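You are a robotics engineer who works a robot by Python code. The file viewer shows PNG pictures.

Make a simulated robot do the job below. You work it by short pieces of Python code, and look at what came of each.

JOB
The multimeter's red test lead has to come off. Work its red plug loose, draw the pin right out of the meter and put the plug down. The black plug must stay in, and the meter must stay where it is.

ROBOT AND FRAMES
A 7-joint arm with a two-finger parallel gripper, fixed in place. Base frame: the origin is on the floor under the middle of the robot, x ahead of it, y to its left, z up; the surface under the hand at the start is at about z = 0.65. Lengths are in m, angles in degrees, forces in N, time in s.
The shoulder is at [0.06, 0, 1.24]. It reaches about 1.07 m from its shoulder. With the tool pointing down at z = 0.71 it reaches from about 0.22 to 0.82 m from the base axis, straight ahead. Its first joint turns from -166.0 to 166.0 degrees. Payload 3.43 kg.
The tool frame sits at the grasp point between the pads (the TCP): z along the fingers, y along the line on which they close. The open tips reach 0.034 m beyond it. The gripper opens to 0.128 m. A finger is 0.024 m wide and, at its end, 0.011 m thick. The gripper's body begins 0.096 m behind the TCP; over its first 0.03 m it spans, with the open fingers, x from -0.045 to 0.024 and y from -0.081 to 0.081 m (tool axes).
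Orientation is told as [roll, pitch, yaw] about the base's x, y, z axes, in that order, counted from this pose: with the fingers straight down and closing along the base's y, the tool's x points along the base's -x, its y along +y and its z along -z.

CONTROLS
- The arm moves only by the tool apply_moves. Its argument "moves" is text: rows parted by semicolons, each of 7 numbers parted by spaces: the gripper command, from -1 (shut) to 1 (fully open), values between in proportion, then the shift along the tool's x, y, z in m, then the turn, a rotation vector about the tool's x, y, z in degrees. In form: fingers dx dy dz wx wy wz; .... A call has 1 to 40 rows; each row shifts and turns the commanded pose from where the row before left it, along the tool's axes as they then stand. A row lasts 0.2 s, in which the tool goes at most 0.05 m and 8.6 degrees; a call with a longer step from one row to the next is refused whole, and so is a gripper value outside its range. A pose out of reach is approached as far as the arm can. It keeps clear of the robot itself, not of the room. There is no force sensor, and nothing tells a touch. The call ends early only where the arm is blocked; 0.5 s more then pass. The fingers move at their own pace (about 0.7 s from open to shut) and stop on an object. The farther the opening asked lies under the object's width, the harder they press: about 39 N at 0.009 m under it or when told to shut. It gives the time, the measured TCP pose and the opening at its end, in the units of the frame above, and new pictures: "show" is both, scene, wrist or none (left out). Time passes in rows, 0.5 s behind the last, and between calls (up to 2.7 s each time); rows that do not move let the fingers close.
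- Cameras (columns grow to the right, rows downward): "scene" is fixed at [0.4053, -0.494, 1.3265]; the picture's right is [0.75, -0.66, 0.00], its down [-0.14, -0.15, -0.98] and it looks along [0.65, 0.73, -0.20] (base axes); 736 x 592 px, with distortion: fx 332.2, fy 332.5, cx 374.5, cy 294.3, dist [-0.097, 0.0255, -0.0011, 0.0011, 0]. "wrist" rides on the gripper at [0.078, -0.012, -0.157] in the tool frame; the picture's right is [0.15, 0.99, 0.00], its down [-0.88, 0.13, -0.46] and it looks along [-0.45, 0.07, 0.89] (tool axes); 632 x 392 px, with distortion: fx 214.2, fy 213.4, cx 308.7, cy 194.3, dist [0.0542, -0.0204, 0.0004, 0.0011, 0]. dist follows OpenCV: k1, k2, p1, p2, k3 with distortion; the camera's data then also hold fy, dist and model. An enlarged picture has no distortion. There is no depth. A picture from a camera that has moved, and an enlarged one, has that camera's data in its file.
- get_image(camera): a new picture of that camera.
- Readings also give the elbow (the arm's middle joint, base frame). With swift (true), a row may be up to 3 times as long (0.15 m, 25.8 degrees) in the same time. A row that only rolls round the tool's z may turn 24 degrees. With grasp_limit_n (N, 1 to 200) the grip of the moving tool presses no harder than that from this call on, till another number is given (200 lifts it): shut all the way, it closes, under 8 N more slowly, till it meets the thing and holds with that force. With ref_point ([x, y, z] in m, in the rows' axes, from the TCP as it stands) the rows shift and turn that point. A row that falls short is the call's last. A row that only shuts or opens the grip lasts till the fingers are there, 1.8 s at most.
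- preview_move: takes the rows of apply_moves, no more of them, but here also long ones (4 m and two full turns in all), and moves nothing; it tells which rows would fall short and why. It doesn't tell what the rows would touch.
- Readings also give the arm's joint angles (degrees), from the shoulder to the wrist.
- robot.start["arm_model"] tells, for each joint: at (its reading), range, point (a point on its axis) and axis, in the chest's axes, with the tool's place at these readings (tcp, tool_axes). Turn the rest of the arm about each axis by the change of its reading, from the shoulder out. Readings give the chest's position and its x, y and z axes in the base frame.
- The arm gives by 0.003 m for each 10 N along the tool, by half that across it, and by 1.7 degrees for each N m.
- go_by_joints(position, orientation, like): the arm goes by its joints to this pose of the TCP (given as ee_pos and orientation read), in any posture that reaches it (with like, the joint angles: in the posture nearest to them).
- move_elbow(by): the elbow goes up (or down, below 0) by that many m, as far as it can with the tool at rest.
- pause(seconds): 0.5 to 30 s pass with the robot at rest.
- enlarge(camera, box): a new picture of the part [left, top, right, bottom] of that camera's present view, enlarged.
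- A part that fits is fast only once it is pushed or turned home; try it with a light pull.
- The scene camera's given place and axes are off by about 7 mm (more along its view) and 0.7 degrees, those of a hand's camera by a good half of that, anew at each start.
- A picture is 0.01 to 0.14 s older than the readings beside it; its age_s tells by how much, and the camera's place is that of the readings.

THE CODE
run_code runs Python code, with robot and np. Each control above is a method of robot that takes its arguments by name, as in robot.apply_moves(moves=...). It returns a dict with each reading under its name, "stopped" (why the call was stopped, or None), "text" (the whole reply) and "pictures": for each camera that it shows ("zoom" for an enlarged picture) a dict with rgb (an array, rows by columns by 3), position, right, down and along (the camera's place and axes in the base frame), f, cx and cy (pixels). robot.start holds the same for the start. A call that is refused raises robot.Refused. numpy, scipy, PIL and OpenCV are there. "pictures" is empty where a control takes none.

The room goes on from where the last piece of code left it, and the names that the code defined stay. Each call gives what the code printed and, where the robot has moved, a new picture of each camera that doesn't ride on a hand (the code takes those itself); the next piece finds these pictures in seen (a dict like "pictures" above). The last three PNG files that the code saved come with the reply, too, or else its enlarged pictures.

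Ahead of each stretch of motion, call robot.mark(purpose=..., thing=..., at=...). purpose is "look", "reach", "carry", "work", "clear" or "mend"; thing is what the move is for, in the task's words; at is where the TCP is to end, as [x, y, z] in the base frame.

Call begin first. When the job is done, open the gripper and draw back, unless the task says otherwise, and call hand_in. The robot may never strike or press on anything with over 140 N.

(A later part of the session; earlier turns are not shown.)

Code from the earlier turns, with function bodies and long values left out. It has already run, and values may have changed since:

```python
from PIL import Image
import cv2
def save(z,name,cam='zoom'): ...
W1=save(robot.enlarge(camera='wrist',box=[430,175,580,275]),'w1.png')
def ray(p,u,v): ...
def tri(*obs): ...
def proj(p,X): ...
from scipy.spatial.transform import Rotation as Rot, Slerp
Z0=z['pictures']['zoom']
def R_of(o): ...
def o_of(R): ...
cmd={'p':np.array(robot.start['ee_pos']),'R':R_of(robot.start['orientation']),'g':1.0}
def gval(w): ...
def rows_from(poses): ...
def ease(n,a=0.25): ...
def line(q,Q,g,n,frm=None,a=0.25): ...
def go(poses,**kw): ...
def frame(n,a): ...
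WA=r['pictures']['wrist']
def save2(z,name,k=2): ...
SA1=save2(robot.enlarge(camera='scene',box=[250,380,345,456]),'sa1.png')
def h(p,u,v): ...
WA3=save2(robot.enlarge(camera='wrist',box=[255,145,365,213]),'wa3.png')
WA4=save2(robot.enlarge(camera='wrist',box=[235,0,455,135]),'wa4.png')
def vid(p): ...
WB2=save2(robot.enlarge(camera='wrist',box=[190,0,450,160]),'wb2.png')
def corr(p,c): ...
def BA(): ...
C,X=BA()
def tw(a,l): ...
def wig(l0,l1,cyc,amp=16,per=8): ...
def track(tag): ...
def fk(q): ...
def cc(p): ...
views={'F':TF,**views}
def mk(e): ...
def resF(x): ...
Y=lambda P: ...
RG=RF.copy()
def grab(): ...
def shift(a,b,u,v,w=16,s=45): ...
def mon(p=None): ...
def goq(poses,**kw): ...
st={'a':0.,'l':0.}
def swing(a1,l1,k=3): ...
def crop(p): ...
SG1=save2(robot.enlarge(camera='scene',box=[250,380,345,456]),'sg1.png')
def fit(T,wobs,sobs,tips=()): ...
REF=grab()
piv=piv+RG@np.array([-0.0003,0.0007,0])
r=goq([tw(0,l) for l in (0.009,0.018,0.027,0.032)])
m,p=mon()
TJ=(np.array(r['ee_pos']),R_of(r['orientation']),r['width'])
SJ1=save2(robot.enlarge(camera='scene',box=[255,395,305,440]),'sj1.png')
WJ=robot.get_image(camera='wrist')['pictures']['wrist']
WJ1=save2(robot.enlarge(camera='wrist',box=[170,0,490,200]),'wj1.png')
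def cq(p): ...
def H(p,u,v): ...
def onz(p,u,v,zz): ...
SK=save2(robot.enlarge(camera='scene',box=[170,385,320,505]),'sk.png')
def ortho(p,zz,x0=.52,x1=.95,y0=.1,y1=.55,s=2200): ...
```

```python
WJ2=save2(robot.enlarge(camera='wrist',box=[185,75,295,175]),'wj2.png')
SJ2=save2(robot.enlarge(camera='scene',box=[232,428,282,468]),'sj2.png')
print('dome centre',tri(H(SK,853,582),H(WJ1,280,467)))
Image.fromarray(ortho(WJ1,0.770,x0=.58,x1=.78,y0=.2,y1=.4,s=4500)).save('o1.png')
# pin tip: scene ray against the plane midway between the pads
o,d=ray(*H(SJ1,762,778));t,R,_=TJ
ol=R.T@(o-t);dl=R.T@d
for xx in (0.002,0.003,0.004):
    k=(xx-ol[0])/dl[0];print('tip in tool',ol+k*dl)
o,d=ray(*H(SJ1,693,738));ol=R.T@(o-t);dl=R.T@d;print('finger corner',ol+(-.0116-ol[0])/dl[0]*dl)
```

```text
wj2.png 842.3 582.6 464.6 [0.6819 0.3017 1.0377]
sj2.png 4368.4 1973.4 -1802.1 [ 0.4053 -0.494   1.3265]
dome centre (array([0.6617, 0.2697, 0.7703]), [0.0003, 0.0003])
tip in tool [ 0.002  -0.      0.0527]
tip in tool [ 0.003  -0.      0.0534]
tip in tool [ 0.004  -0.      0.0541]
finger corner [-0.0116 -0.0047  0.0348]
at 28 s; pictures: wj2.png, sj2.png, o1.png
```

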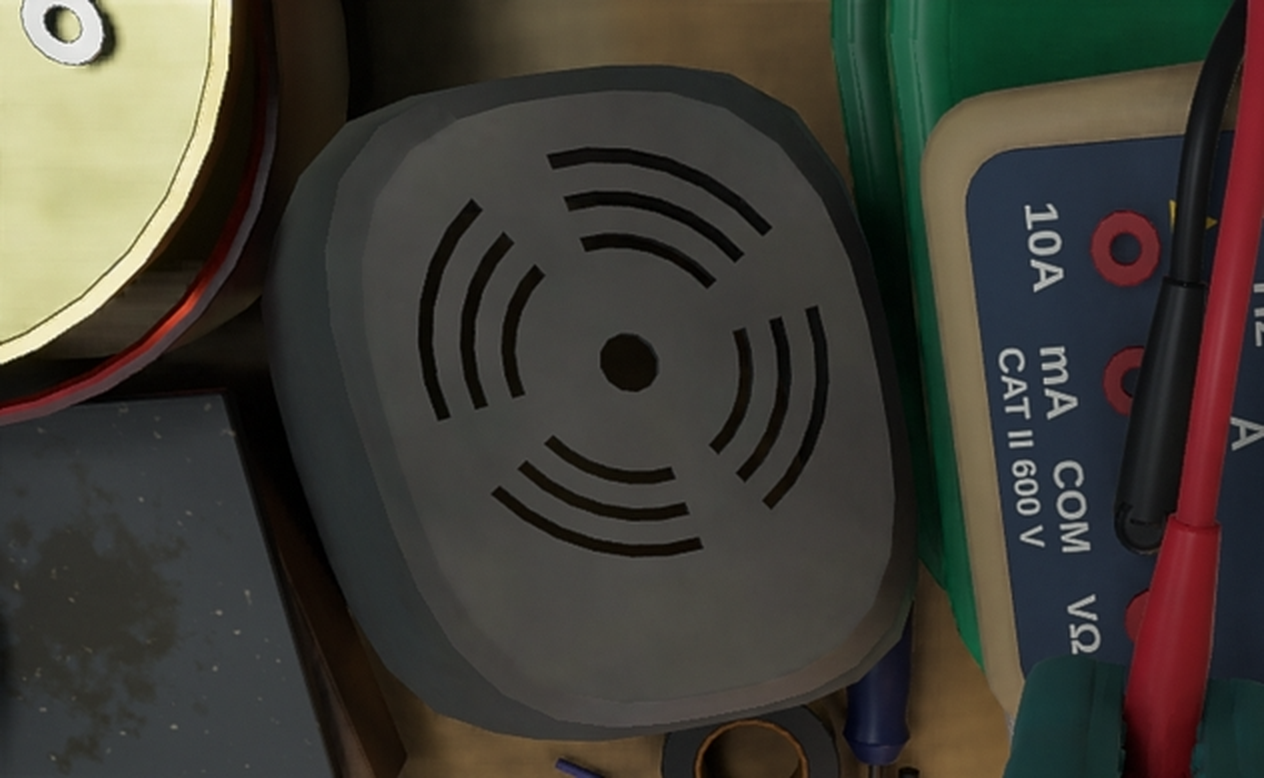

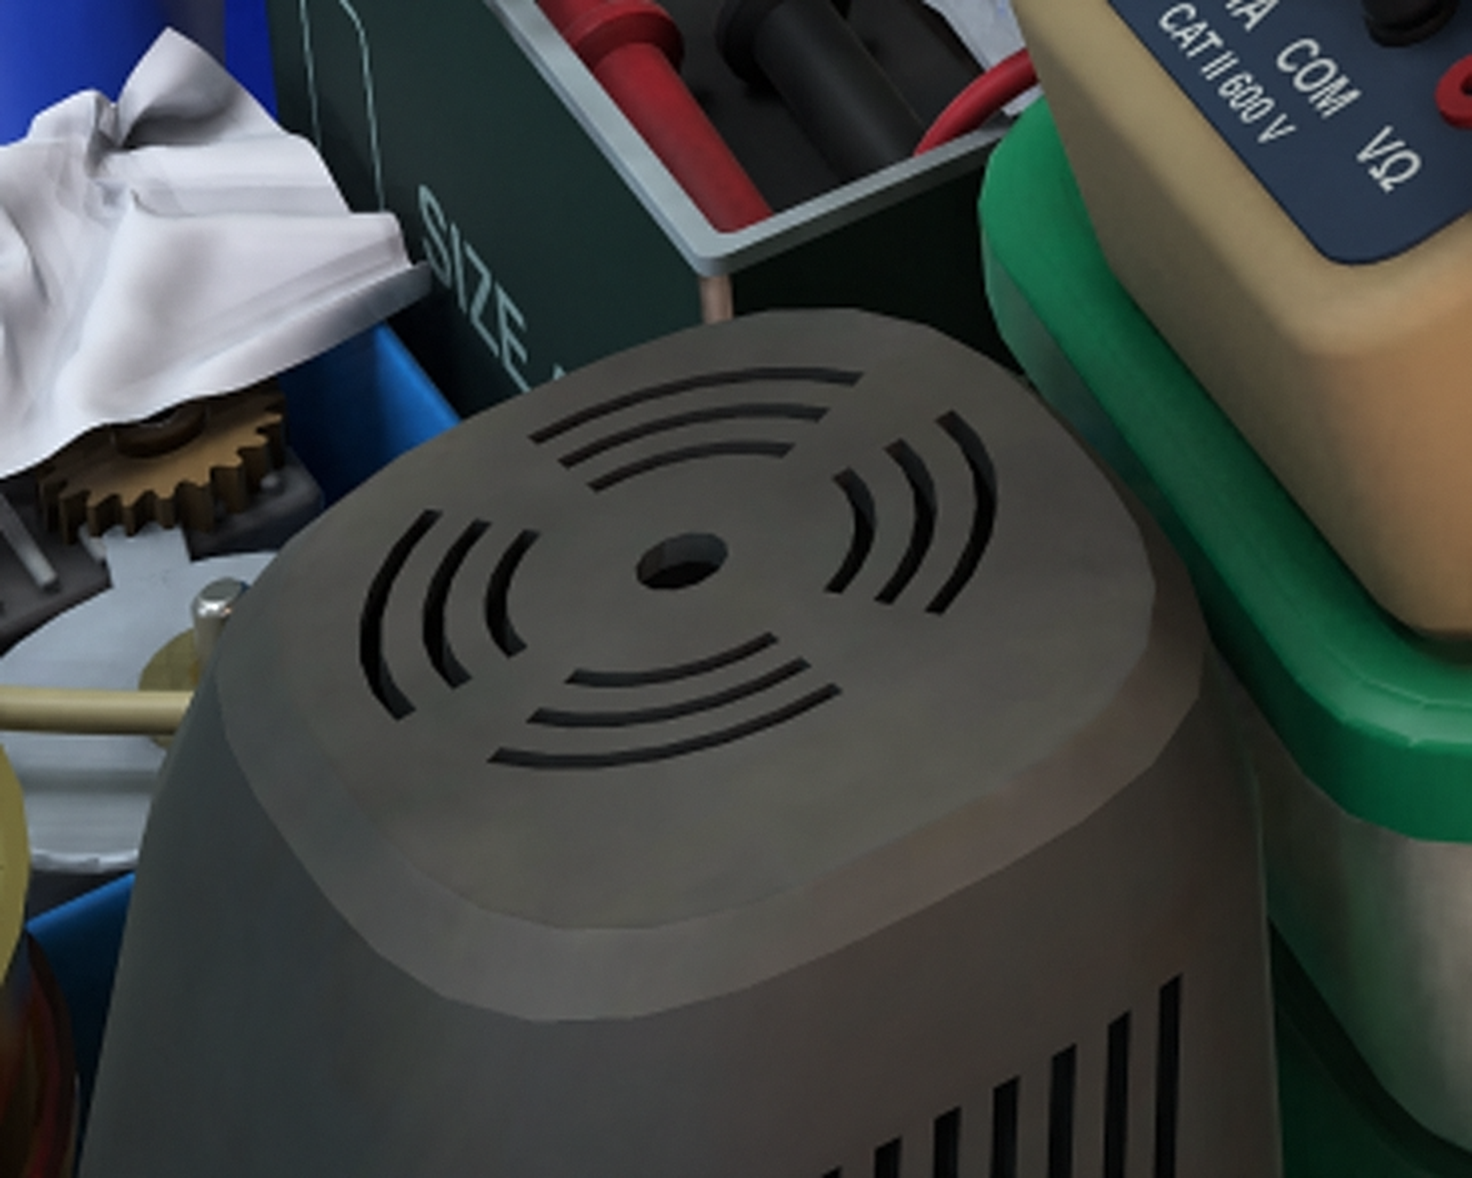

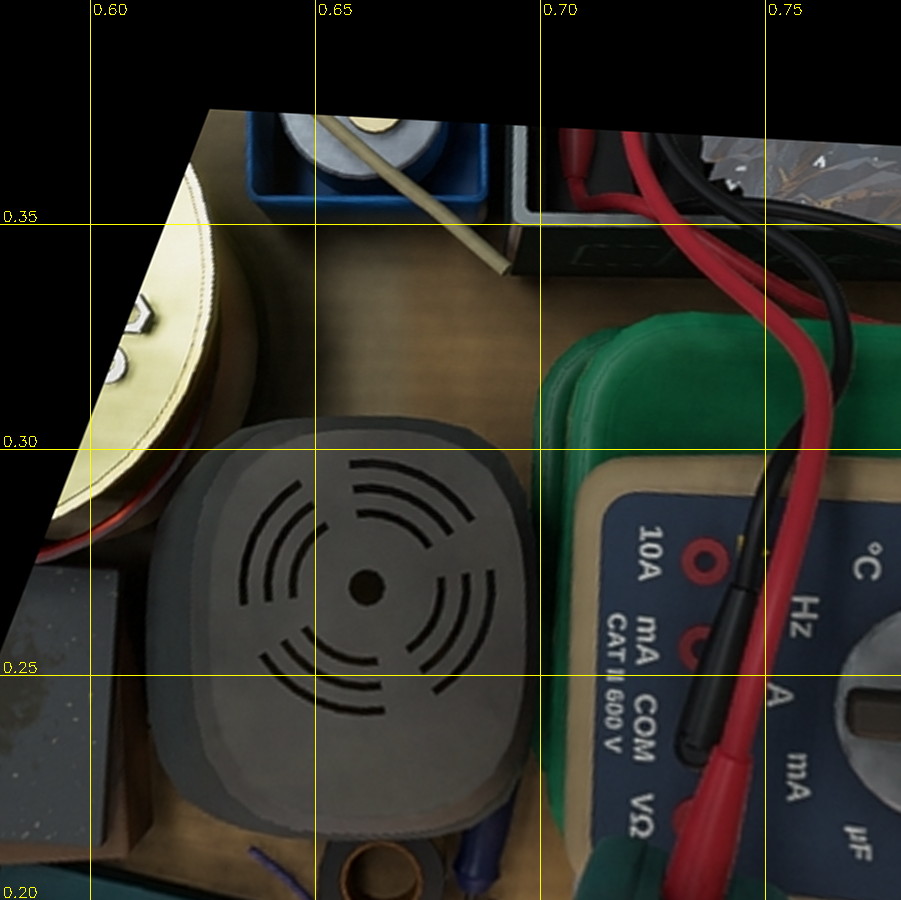

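```python
for a,b in (((550,160),(533,440)),((768,231),(860,378)),((703,545),(838,690)),((495,490),(490,758)),((444,418),(403,716)),((811,308),(945,414))):
    print(tri(H(WJ2,*a),H(SJ2,*b)))
tipT=np.array([0.003,0,0.053])
az=np.radians(60);lean=np.radians(40)
ah=np.array([np.cos(az),np.sin(az),0]);back=np.array([-np.sin(az),np.cos(az),0])
RP=frame(np.array([0,0,1])*np.cos(lean)+back*np.sin(lean),ah)
tip0=cmd['p']+cmd['R']@tipT;tip1=np.array([0.668,0.243,0.7703+0.003])
B=[tip0,tip0+np.array([-0.035,0.002,0.012]),tip1+np.array([-0.004,0,0.045]),tip1]
sl=Slerp([0,1],Rot.from_matrix([cmd['R'],RP]));path=[]
for s in ease(11,0.4):
    s=min(s,1);q=(1-s)**3*B[0]+3*s*(1-s)**2*B[1]+3*s*s*(1-s)*B[2]+s**3*B[3];Q=sl(min(1,s*1.1)).as_matrix()
    path.append((q-Q@tipT,Q,-1.0));print(q,path[-1][0]+Q@np.array([0.012,0.015,0.034]))
pv=robot.preview_move(moves=rows_from(path));print(pv['text'],o_of(RP))
```

```text
(array([0.658 , 0.2968, 0.7704]), [0.0002, 0.0002])
(array([0.6853, 0.2841, 0.7704]), [0.0003, 0.0003])
(array([0.6658, 0.2416, 0.7703]), [0.0001, 0.0001])
(array([0.6383, 0.2545, 0.7703]), [0.0001, 0.0001])
(array([0.6343, 0.2655, 0.7704]), [0.0001, 0.0001])
(array([0.6892, 0.2731, 0.7704]), [0.0004, 0.0004])
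[0.7216 0.228  0.8329] [0.7336 0.2328 0.8553]
[0.7163 0.2284 0.8343] [0.7279 0.2334 0.8568]
[0.708  0.2295 0.8352] [0.7188 0.2347 0.8581]
[0.6973 0.2315 0.834 ] [0.707  0.237  0.8573]
[0.6859 0.2346 0.8285] [0.6942 0.2406 0.8522]
[0.6769 0.2378 0.8189] [0.6838 0.2444 0.8429]
[0.6707 0.2405 0.8056] [0.6763 0.2478 0.8298]
[0.6681 0.2422 0.7927] [0.6725 0.25   0.8169]
[0.6676 0.2428 0.7823] [0.6714 0.251  0.8065]
[0.6678 0.243  0.7756] [0.6717 0.2511 0.7998]
[0.668  0.243  0.7733] [0.6719 0.2512 0.7975]
every row is in reach [  40.   -0. -120.]
at 28 s; pictures: scene
```

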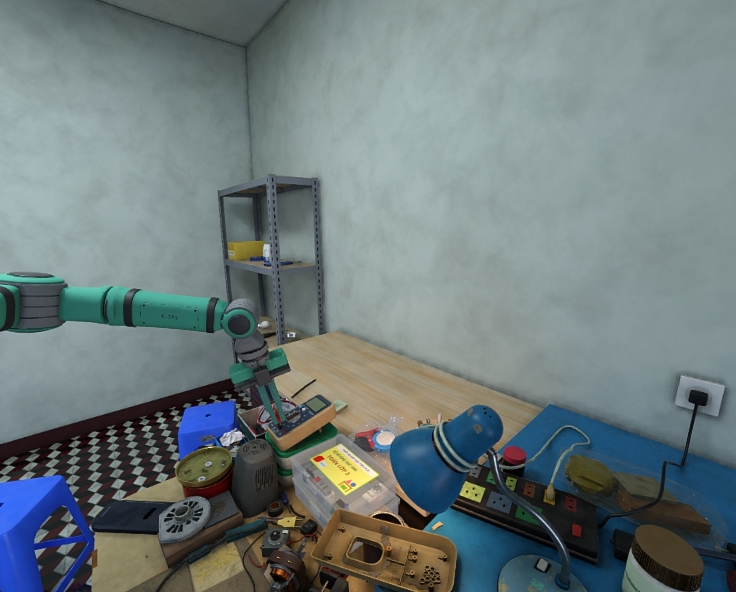

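```python
robot.mark(purpose='carry',thing='red plug',at=path[-1][0].tolist())
r=go(path);m,p=mon()
TL=(np.array(r['ee_pos']),R_of(r['orientation']),r['width']);views['L']=TL
SL1=save2(robot.enlarge(camera='scene',box=[230,395,310,459]),'sl1.png')
WL1=save2(robot.enlarge(camera='wrist',box=[170,0,490,200]),'wl1.png')
```

```text
t: 30.6
ee_pos: [0.6358, 0.2581, 0.8133]
orientation: [40.1, 0.0, -119.6]
width: 0.0076
joint angles: [-86.9, 70.1, 103.1, 98.4, -81.5, -42.3, 110.8]
elbow: [0.1196, 0.403, 1.0852]
joints allow a turn about the tool's z of: [60.0, -300.0]
chest position: [0.0588, -0.0005, 1.2388]
chest axes: [[1.0, 0.0001, 0.0001], [-0.0001, 1.0, -0.0001], [-0.0001, 0.0001, 1.0]]
cmd [0.637  0.2574 0.8139] [  40.    0. -120.]
corner -0.1 -0.0 (0.94) | Ohm 0.0 0.0 (1.00) | hold 0.0 -0.0 (1.00) | lcd4 -0.0 -0.0 (1.00) | 
sl1.png 2792.2 1278.1 -857.5 [ 0.4053 -0.494   1.3265]
wl1.png 427.3 276.3 377.9 [0.5792 0.3789 0.9257]
at 31 s; pictures: scene, sl1.png, wl1.png
```

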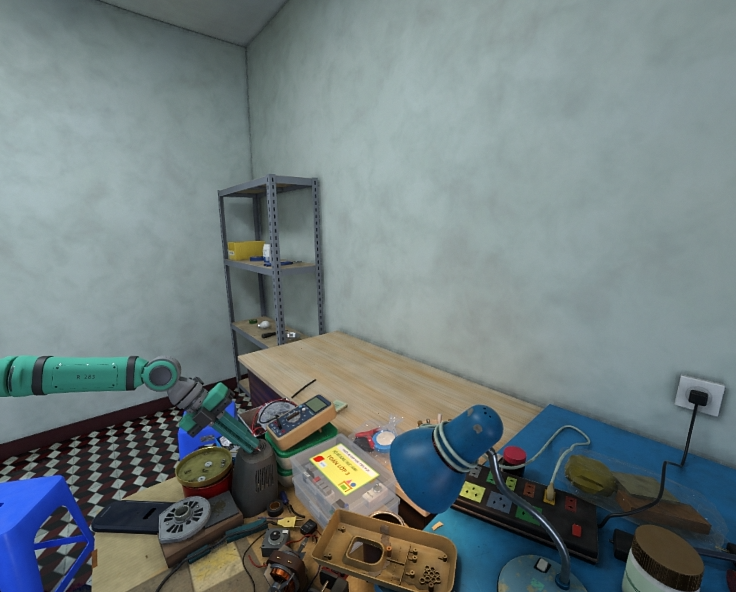

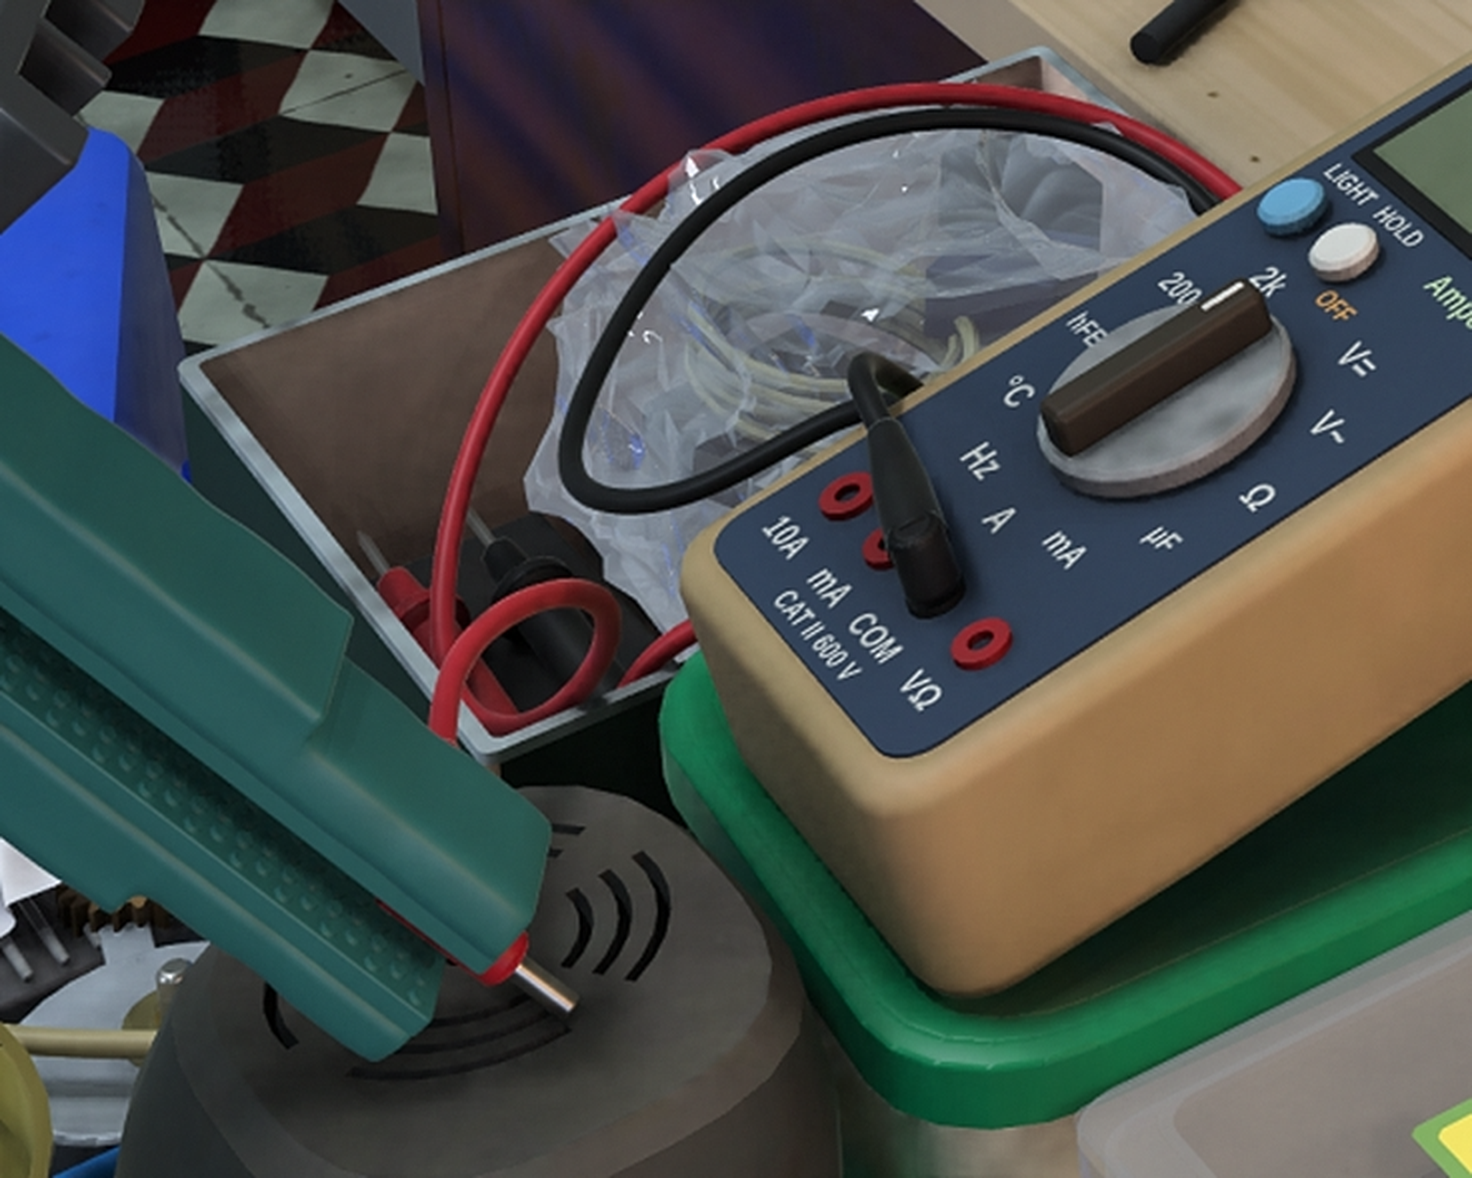

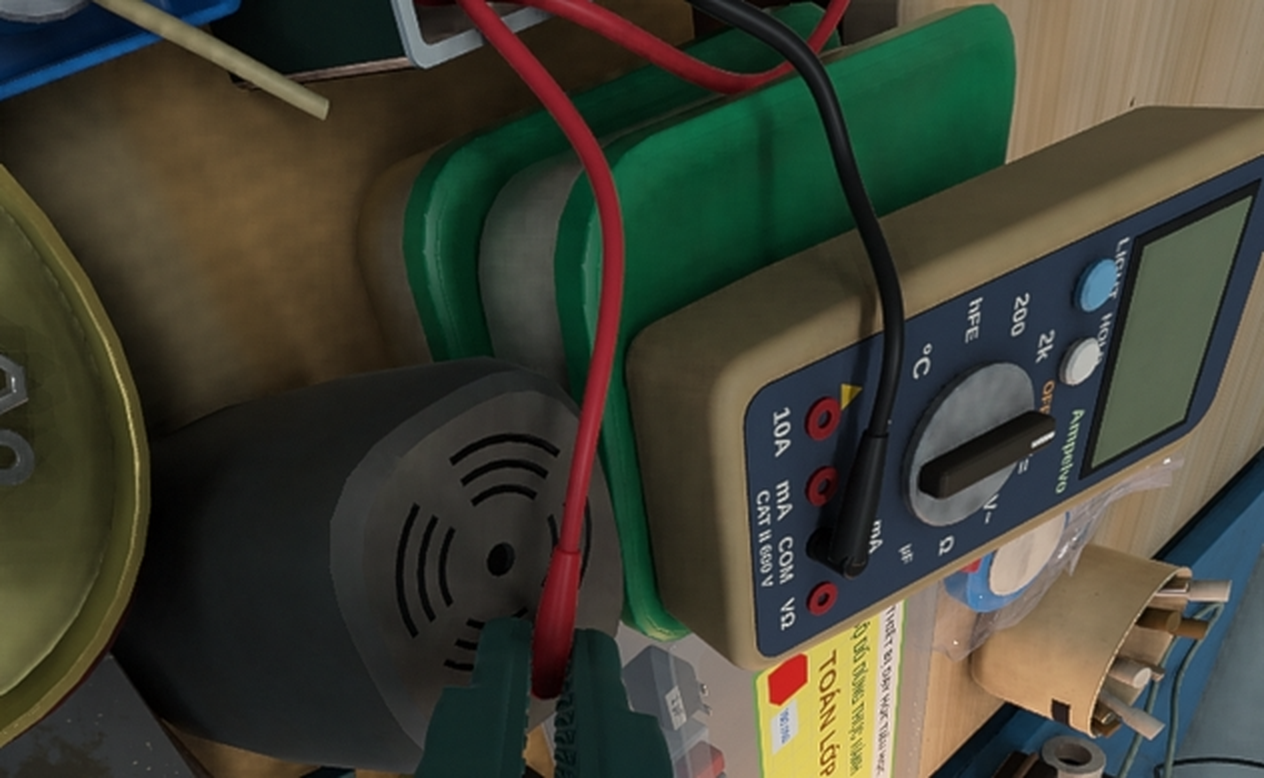

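```python
o,d=ray(*H(SL1,572,1008));t,R,_=TL;ol=R.T@(o-t);dl=R.T@d;k=(0.003-ol[0])/dl[0];print('tip',o+k*d)
P3=cmd['p']+np.array([0,0,-0.001])
robot.mark(purpose='clear',thing='red plug',at=P3.tolist())
r=go([(P3,RP,-1.0),(P3,RP,gval(0.012)),(P3,RP,gval(0.018))])
SM1=save2(robot.enlarge(camera='scene',box=[230,405,300,461]),'sm1.png')
WM1=save2(robot.enlarge(camera='wrist',box=[210,60,410,200]),'wm1.png')
```

```text
tip [0.6673 0.2436 0.772 ]
t: 31.6
ee_pos: [0.6359, 0.2574, 0.8136]
orientation: [40.1, 0.0, -119.6]
width: 0.0176
joint angles: [-86.9, 69.9, 103.1, 98.3, -81.5, -42.3, 110.9]
elbow: [0.1225, 0.4015, 1.0814]
joints allow a turn about the tool's z of: [60.0, -300.0]
chest position: [0.0588, -0.0005, 1.2388]
chest axes: [[1.0, 0.0, 0.0001], [0.0, 1.0, -0.0001], [-0.0001, 0.0001, 1.0]]
cmd [0.637  0.2574 0.8129] [  40.   -0. -120.]
sm1.png 3172.3 1452.0 -1075.1 [ 0.4053 -0.494   1.3265]
wm1.png 603.0 312.7 373.2 [0.5777 0.3767 0.9256]
at 32 s; pictures: scene, sm1.png, wm1.png
```

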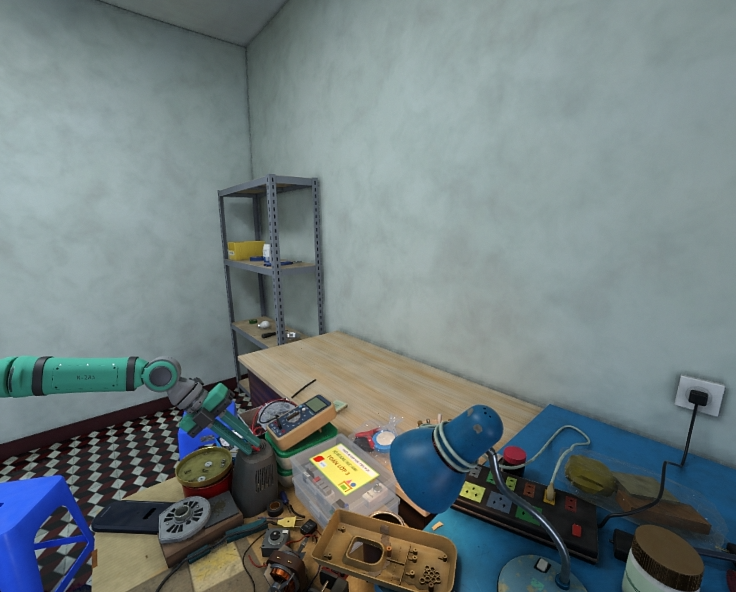

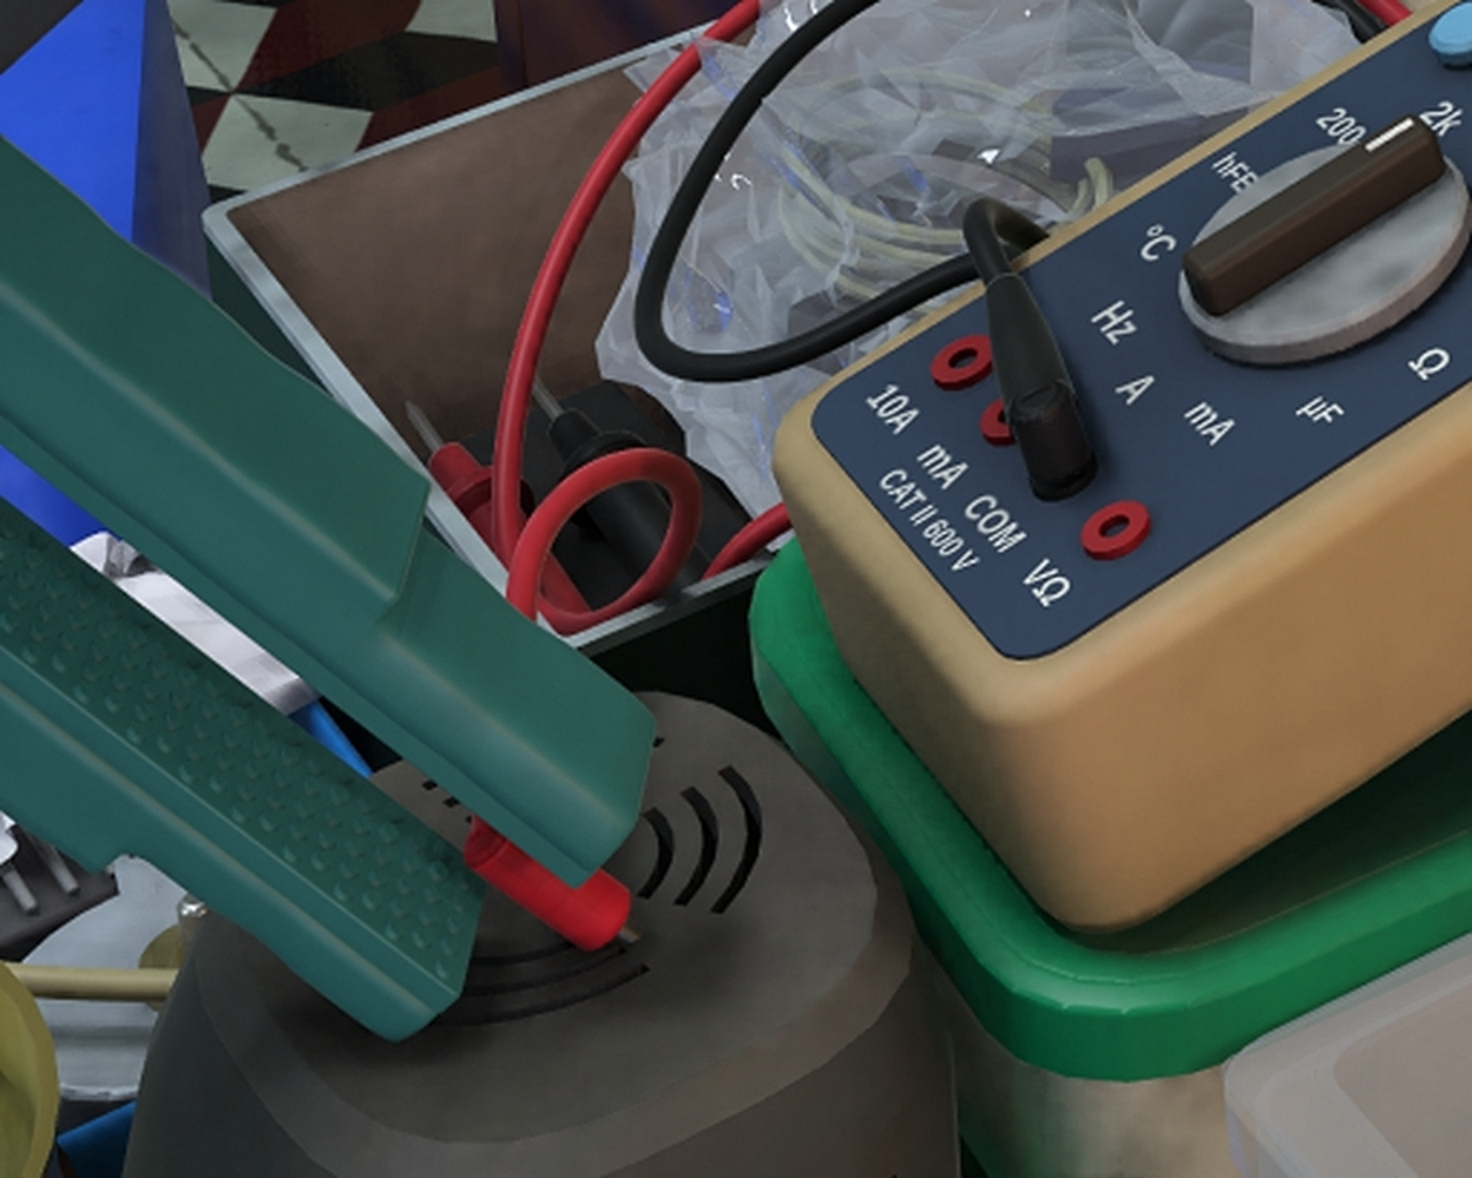

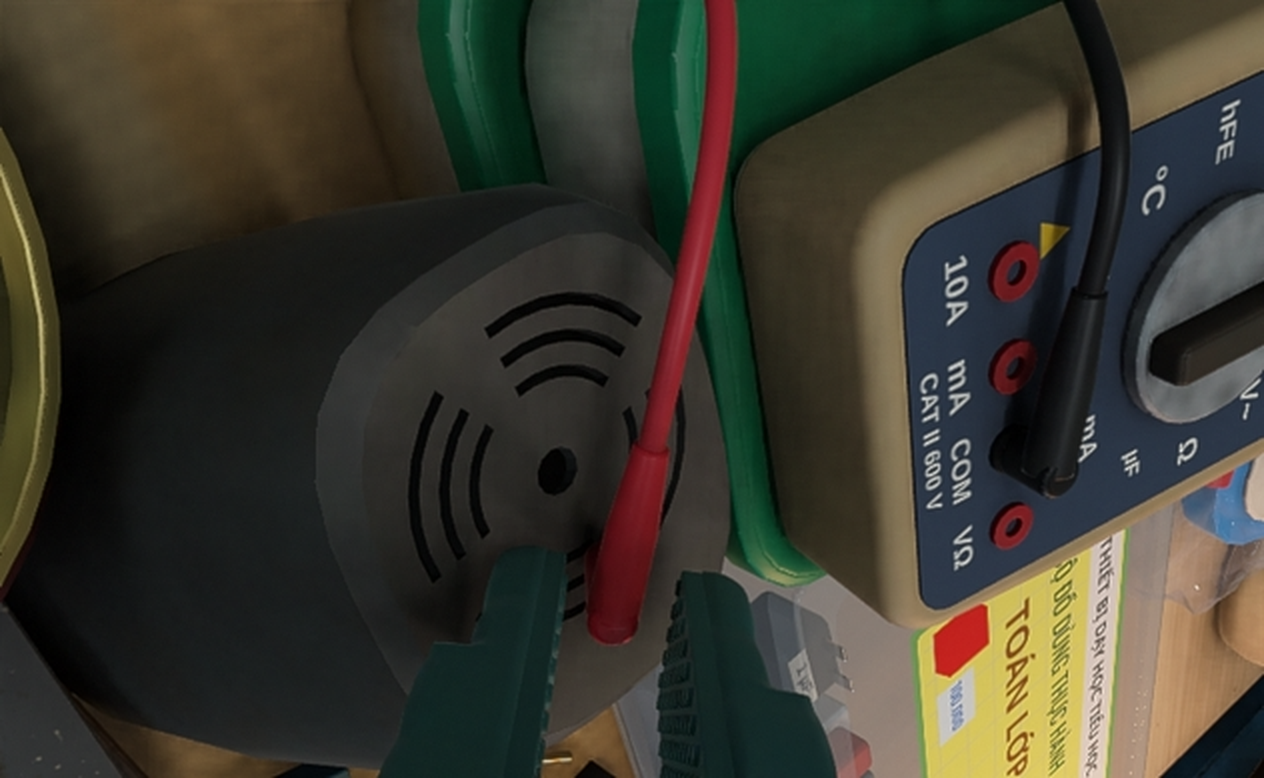

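```python
p0=cmd['p'].copy();bk=-RP[:,2]
B=[p0,p0+0.05*bk,p0+0.08*bk+np.array([0,0,0.02]),p0+0.10*bk+np.array([0,0,0.055])]
path=[]
for s in ease(9,0.4):
    s=min(s,1);q=(1-s)**3*B[0]+3*s*(1-s)**2*B[1]+3*s*s*(1-s)*B[2]+s**3*B[3]
    path.append((q,RP,gval(0.018+0.110*np.clip((s-0.15)/0.75,0,1))))
robot.mark(purpose='clear',thing='red plug',at=B[3].tolist())
r=go(path);m,p=mon()
SN1=save2(robot.enlarge(camera='scene',box=[230,405,300,461]),'sn1.png')
WN1=save2(robot.enlarge(camera='wrist',box=[230,70,430,210]),'wn1.png')
```

```text
t: 33.9
ee_pos: [0.5805, 0.2907, 0.9441]
orientation: [40.0, 0.1, -119.5]
width: 0.1274
joint angles: [-95.7, 79.8, 95.8, 109.7, -90.9, -49.6, 109.7]
elbow: [0.058, 0.4277, 1.1575]
joints allow a turn about the tool's z of: [60.0, -330.0]
chest position: [0.0588, -0.0005, 1.2388]
chest axes: [[1.0, 0.0, 0.0001], [0.0, 1.0, -0.0001], [-0.0001, 0.0001, 1.0]]
cmd [0.5813 0.2896 0.9445] [  40.   -0. -120.]
corner -0.1 -0.0 (0.95) | Ohm 0.0 0.0 (1.00) | hold -0.0 -0.0 (1.00) | lcd4 -0.0 -0.0 (1.00) | 
sn1.png 3172.3 1452.0 -1075.1 [ 0.4053 -0.494   1.3265]
wn1.png 601.5 258.3 345.1 [0.5237 0.4092 1.0574]
at 34 s; pictures: scene, sn1.png, wn1.png
```

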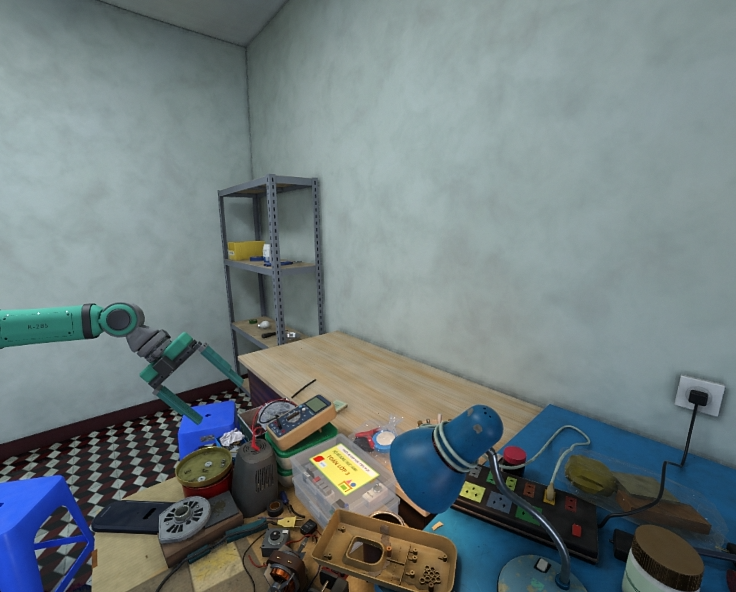

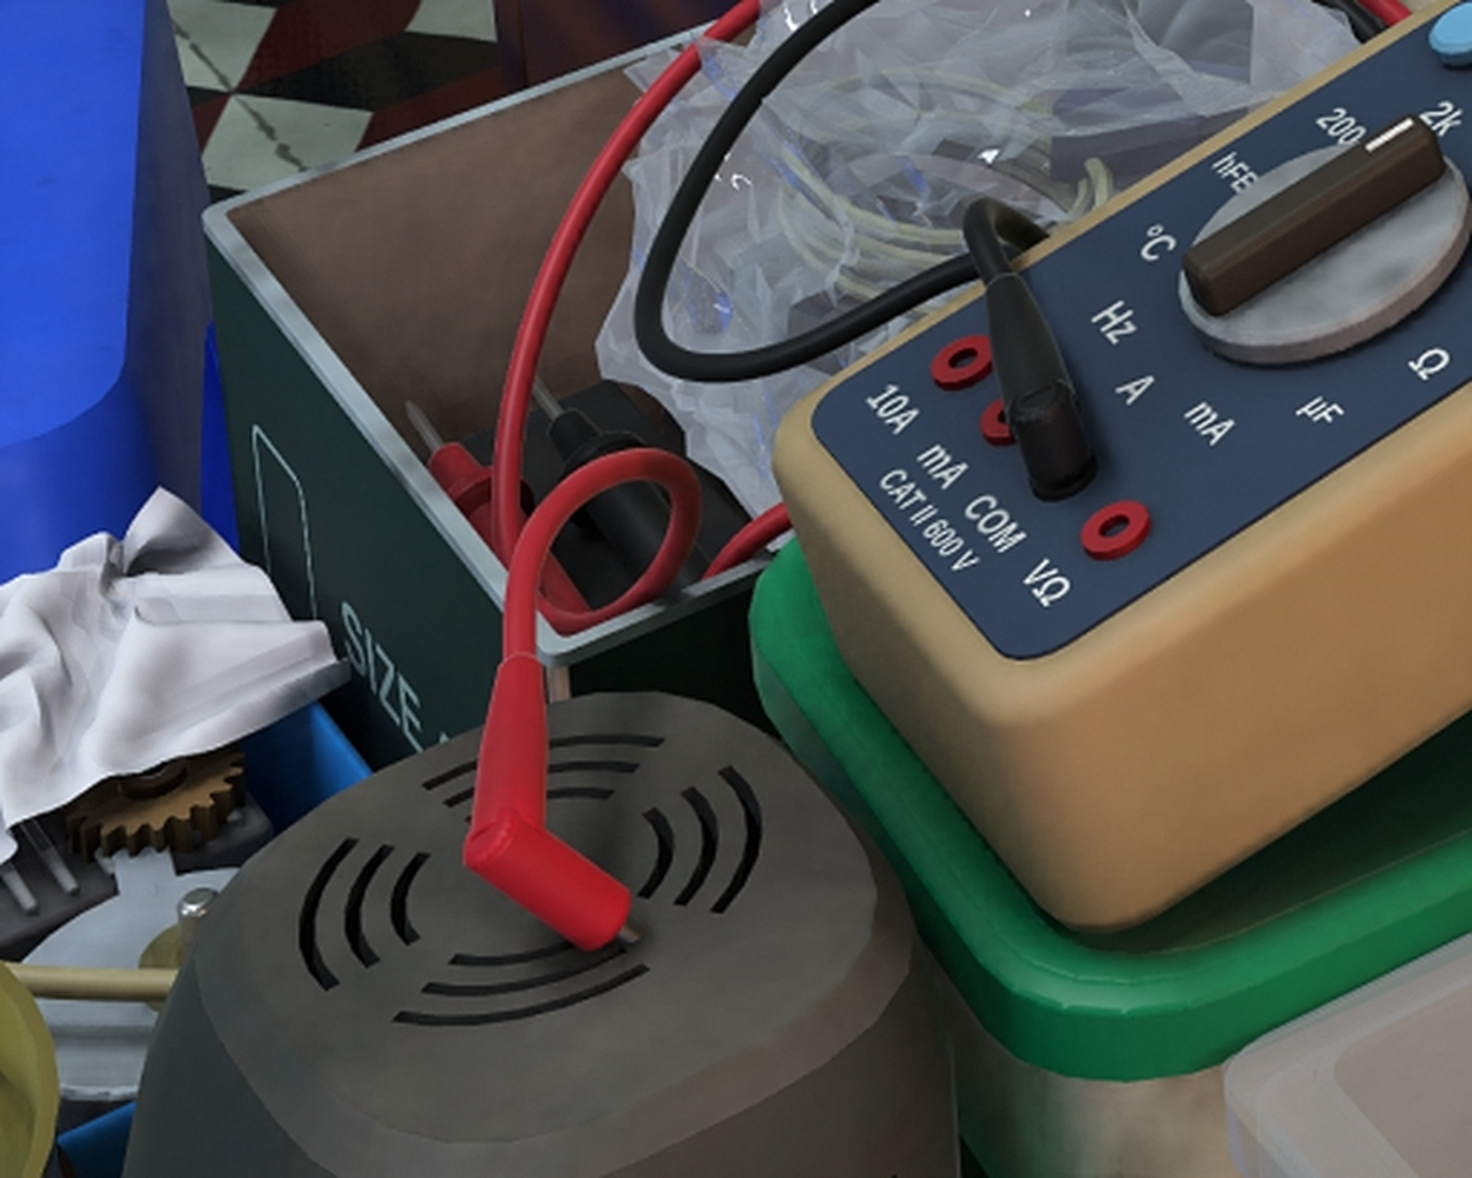

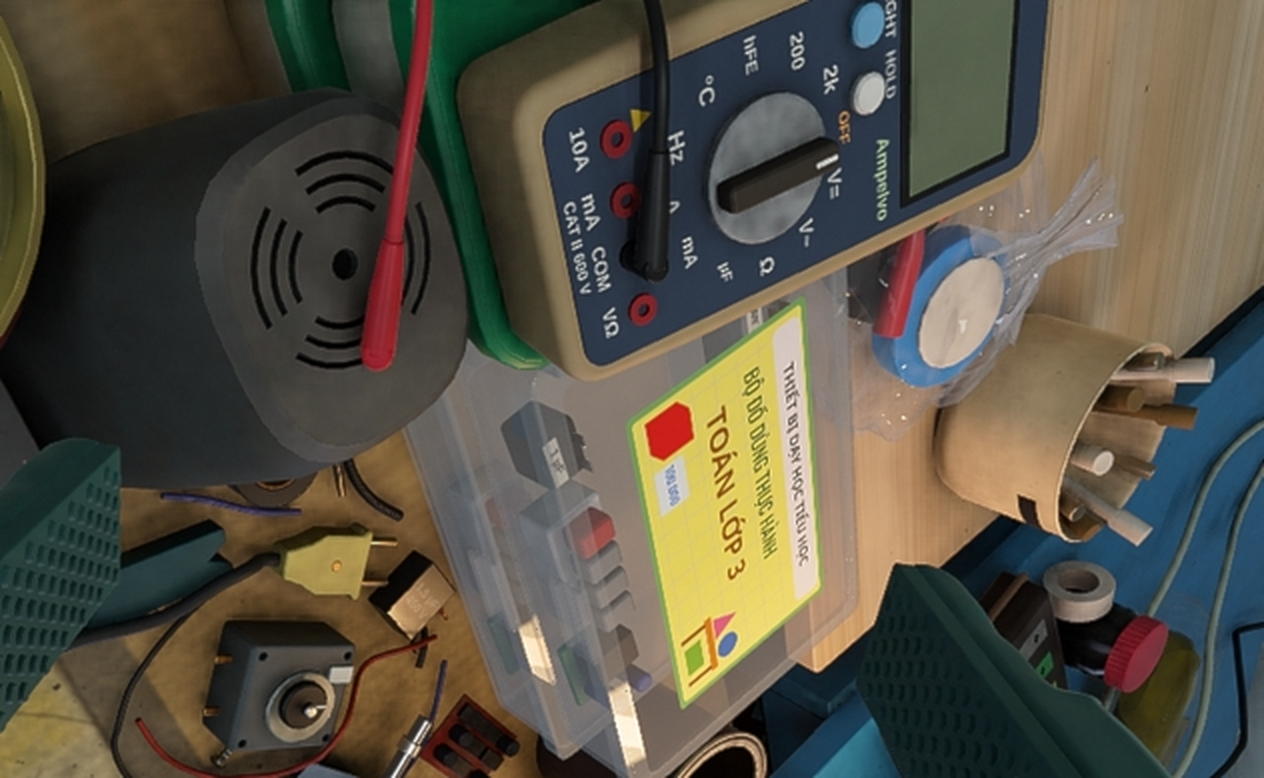

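```python
robot.pause(seconds=3)
SO=robot.enlarge(camera='scene',box=[230,405,300,461])['pictures']['zoom']
g=lambda p:cv2.cvtColor(p['rgb'],cv2.COLOR_RGB2GRAY)
print('plug drift px',shift(g(SN1),g(SO),265,432,w=30))
SO1=save2(robot.enlarge(camera='scene',box=[250,380,345,456]),'so1.png')
print('meter vs start mm',[shift(g(SA1),g(SO1),*uv)[0]*.37 for uv in((232,436),(385,322),(595,182))])
SO2=robot.enlarge(camera='scene',box=[230,370,410,515])['pictures']['zoom']
Image.fromarray(np.dstack([g(Z0),g(SO2),g(SO2)])).resize((1472,1178),Image.LANCZOS).save('diff2.png')
```

```text
plug drift px (array([ 0.0455, -0.0156], dtype=float32), 0.9920284748077393)
so1.png 2394.2 941.7 -622.1 [ 0.4053 -0.494   1.3265]
meter vs start mm [array([-1.2715,  1.2778], dtype=float32), array([-0.4469,  1.5729], dtype=float32), array([0.7983, 2.0009], dtype=float32)]
at 37 s; pictures: scene, so1.png, diff2.png
```

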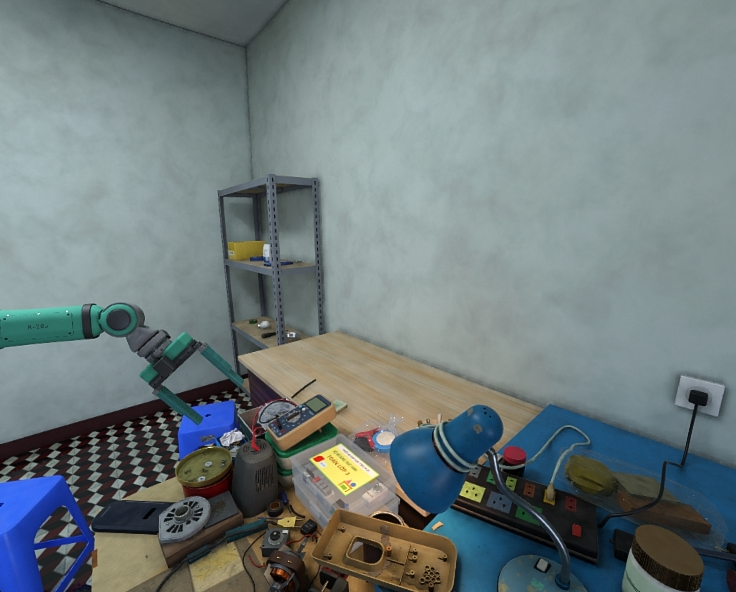

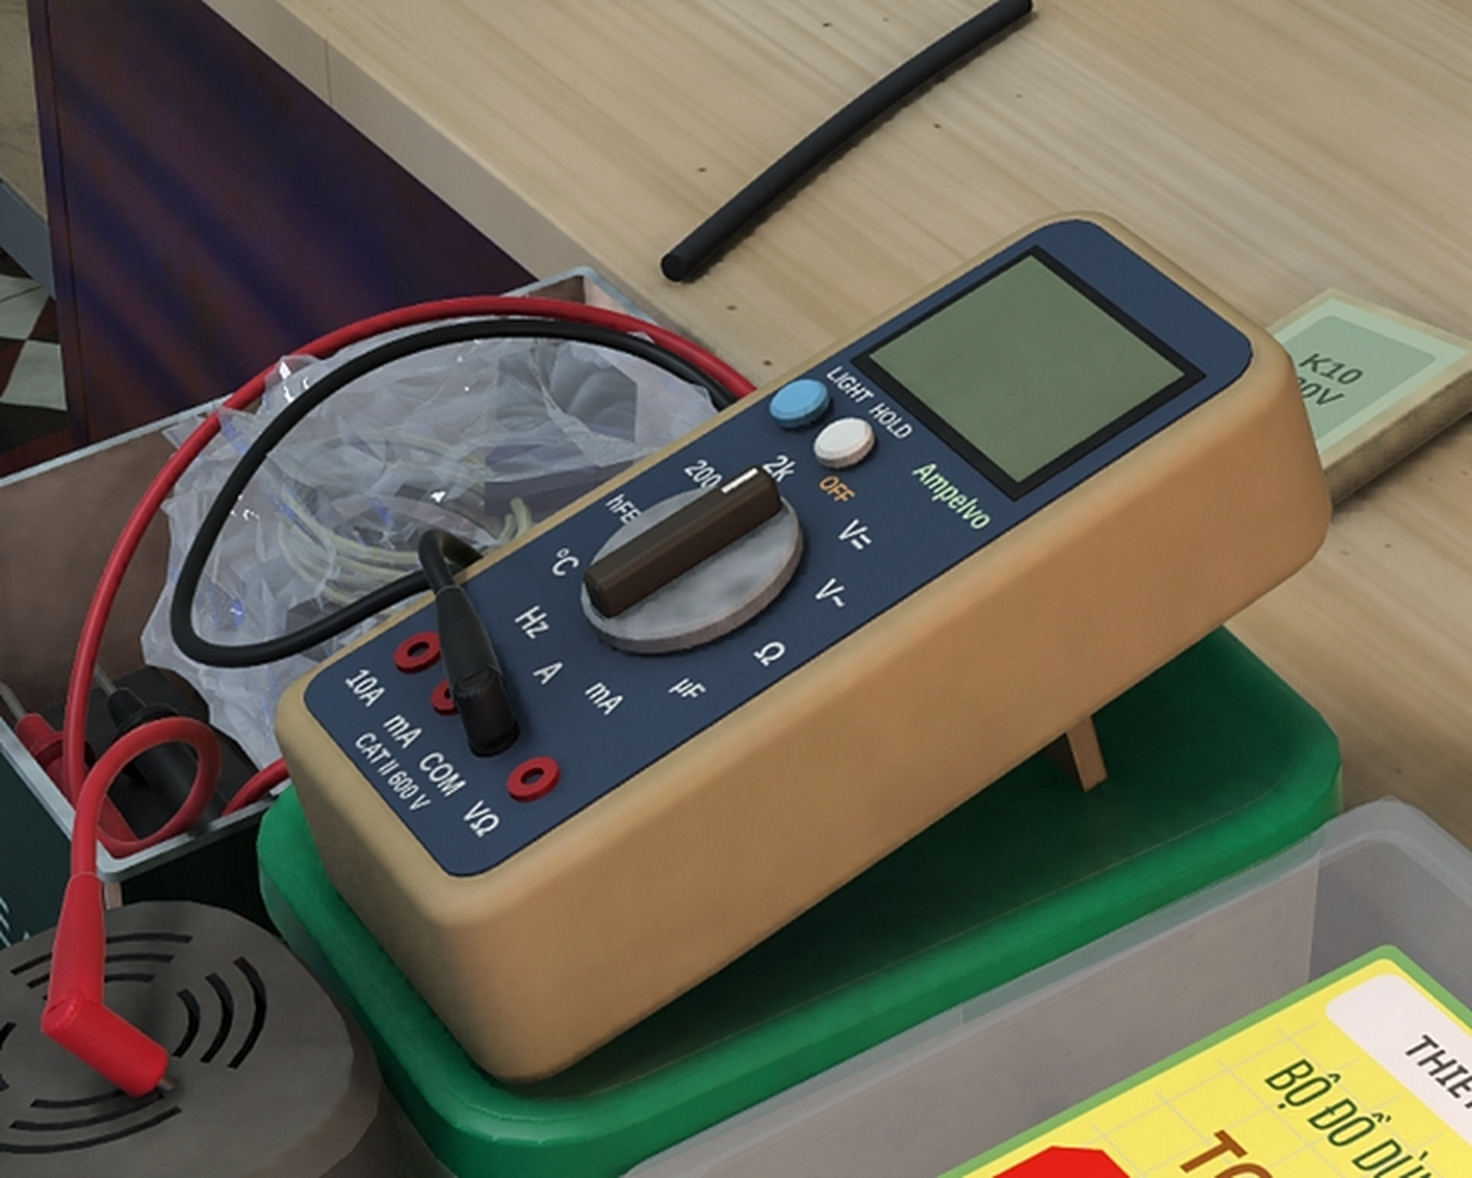

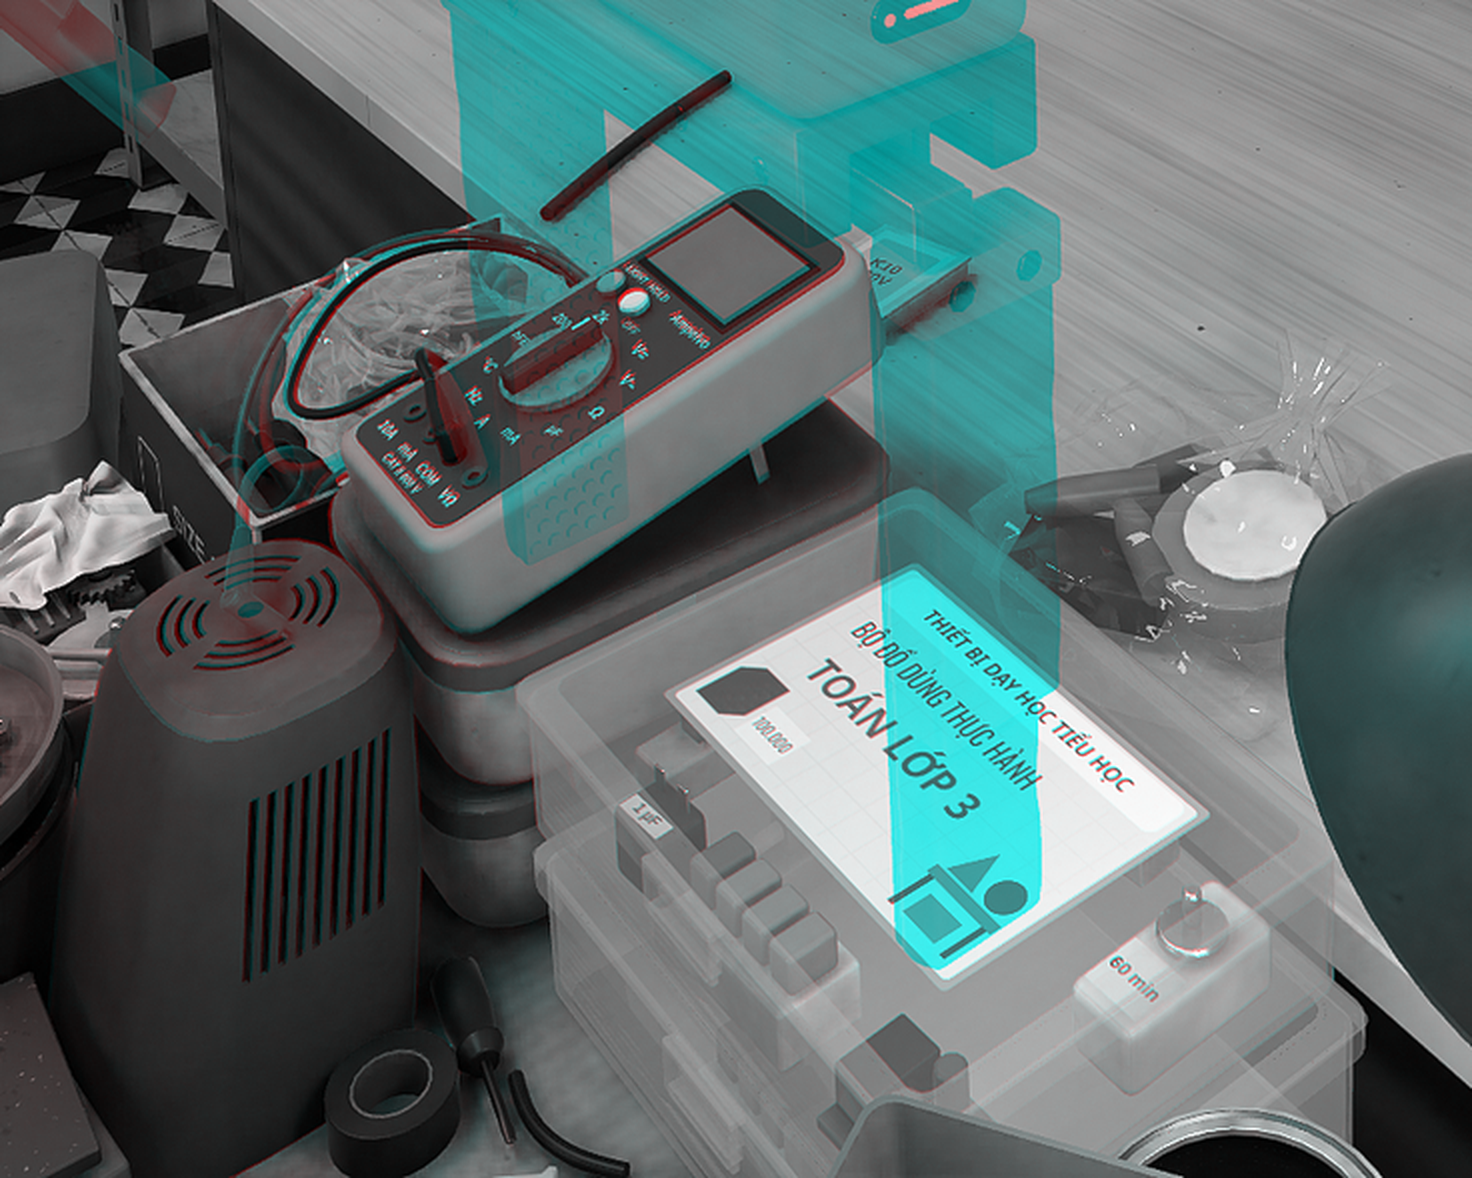

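Request:
hand_in()

```text
Handed in.
```

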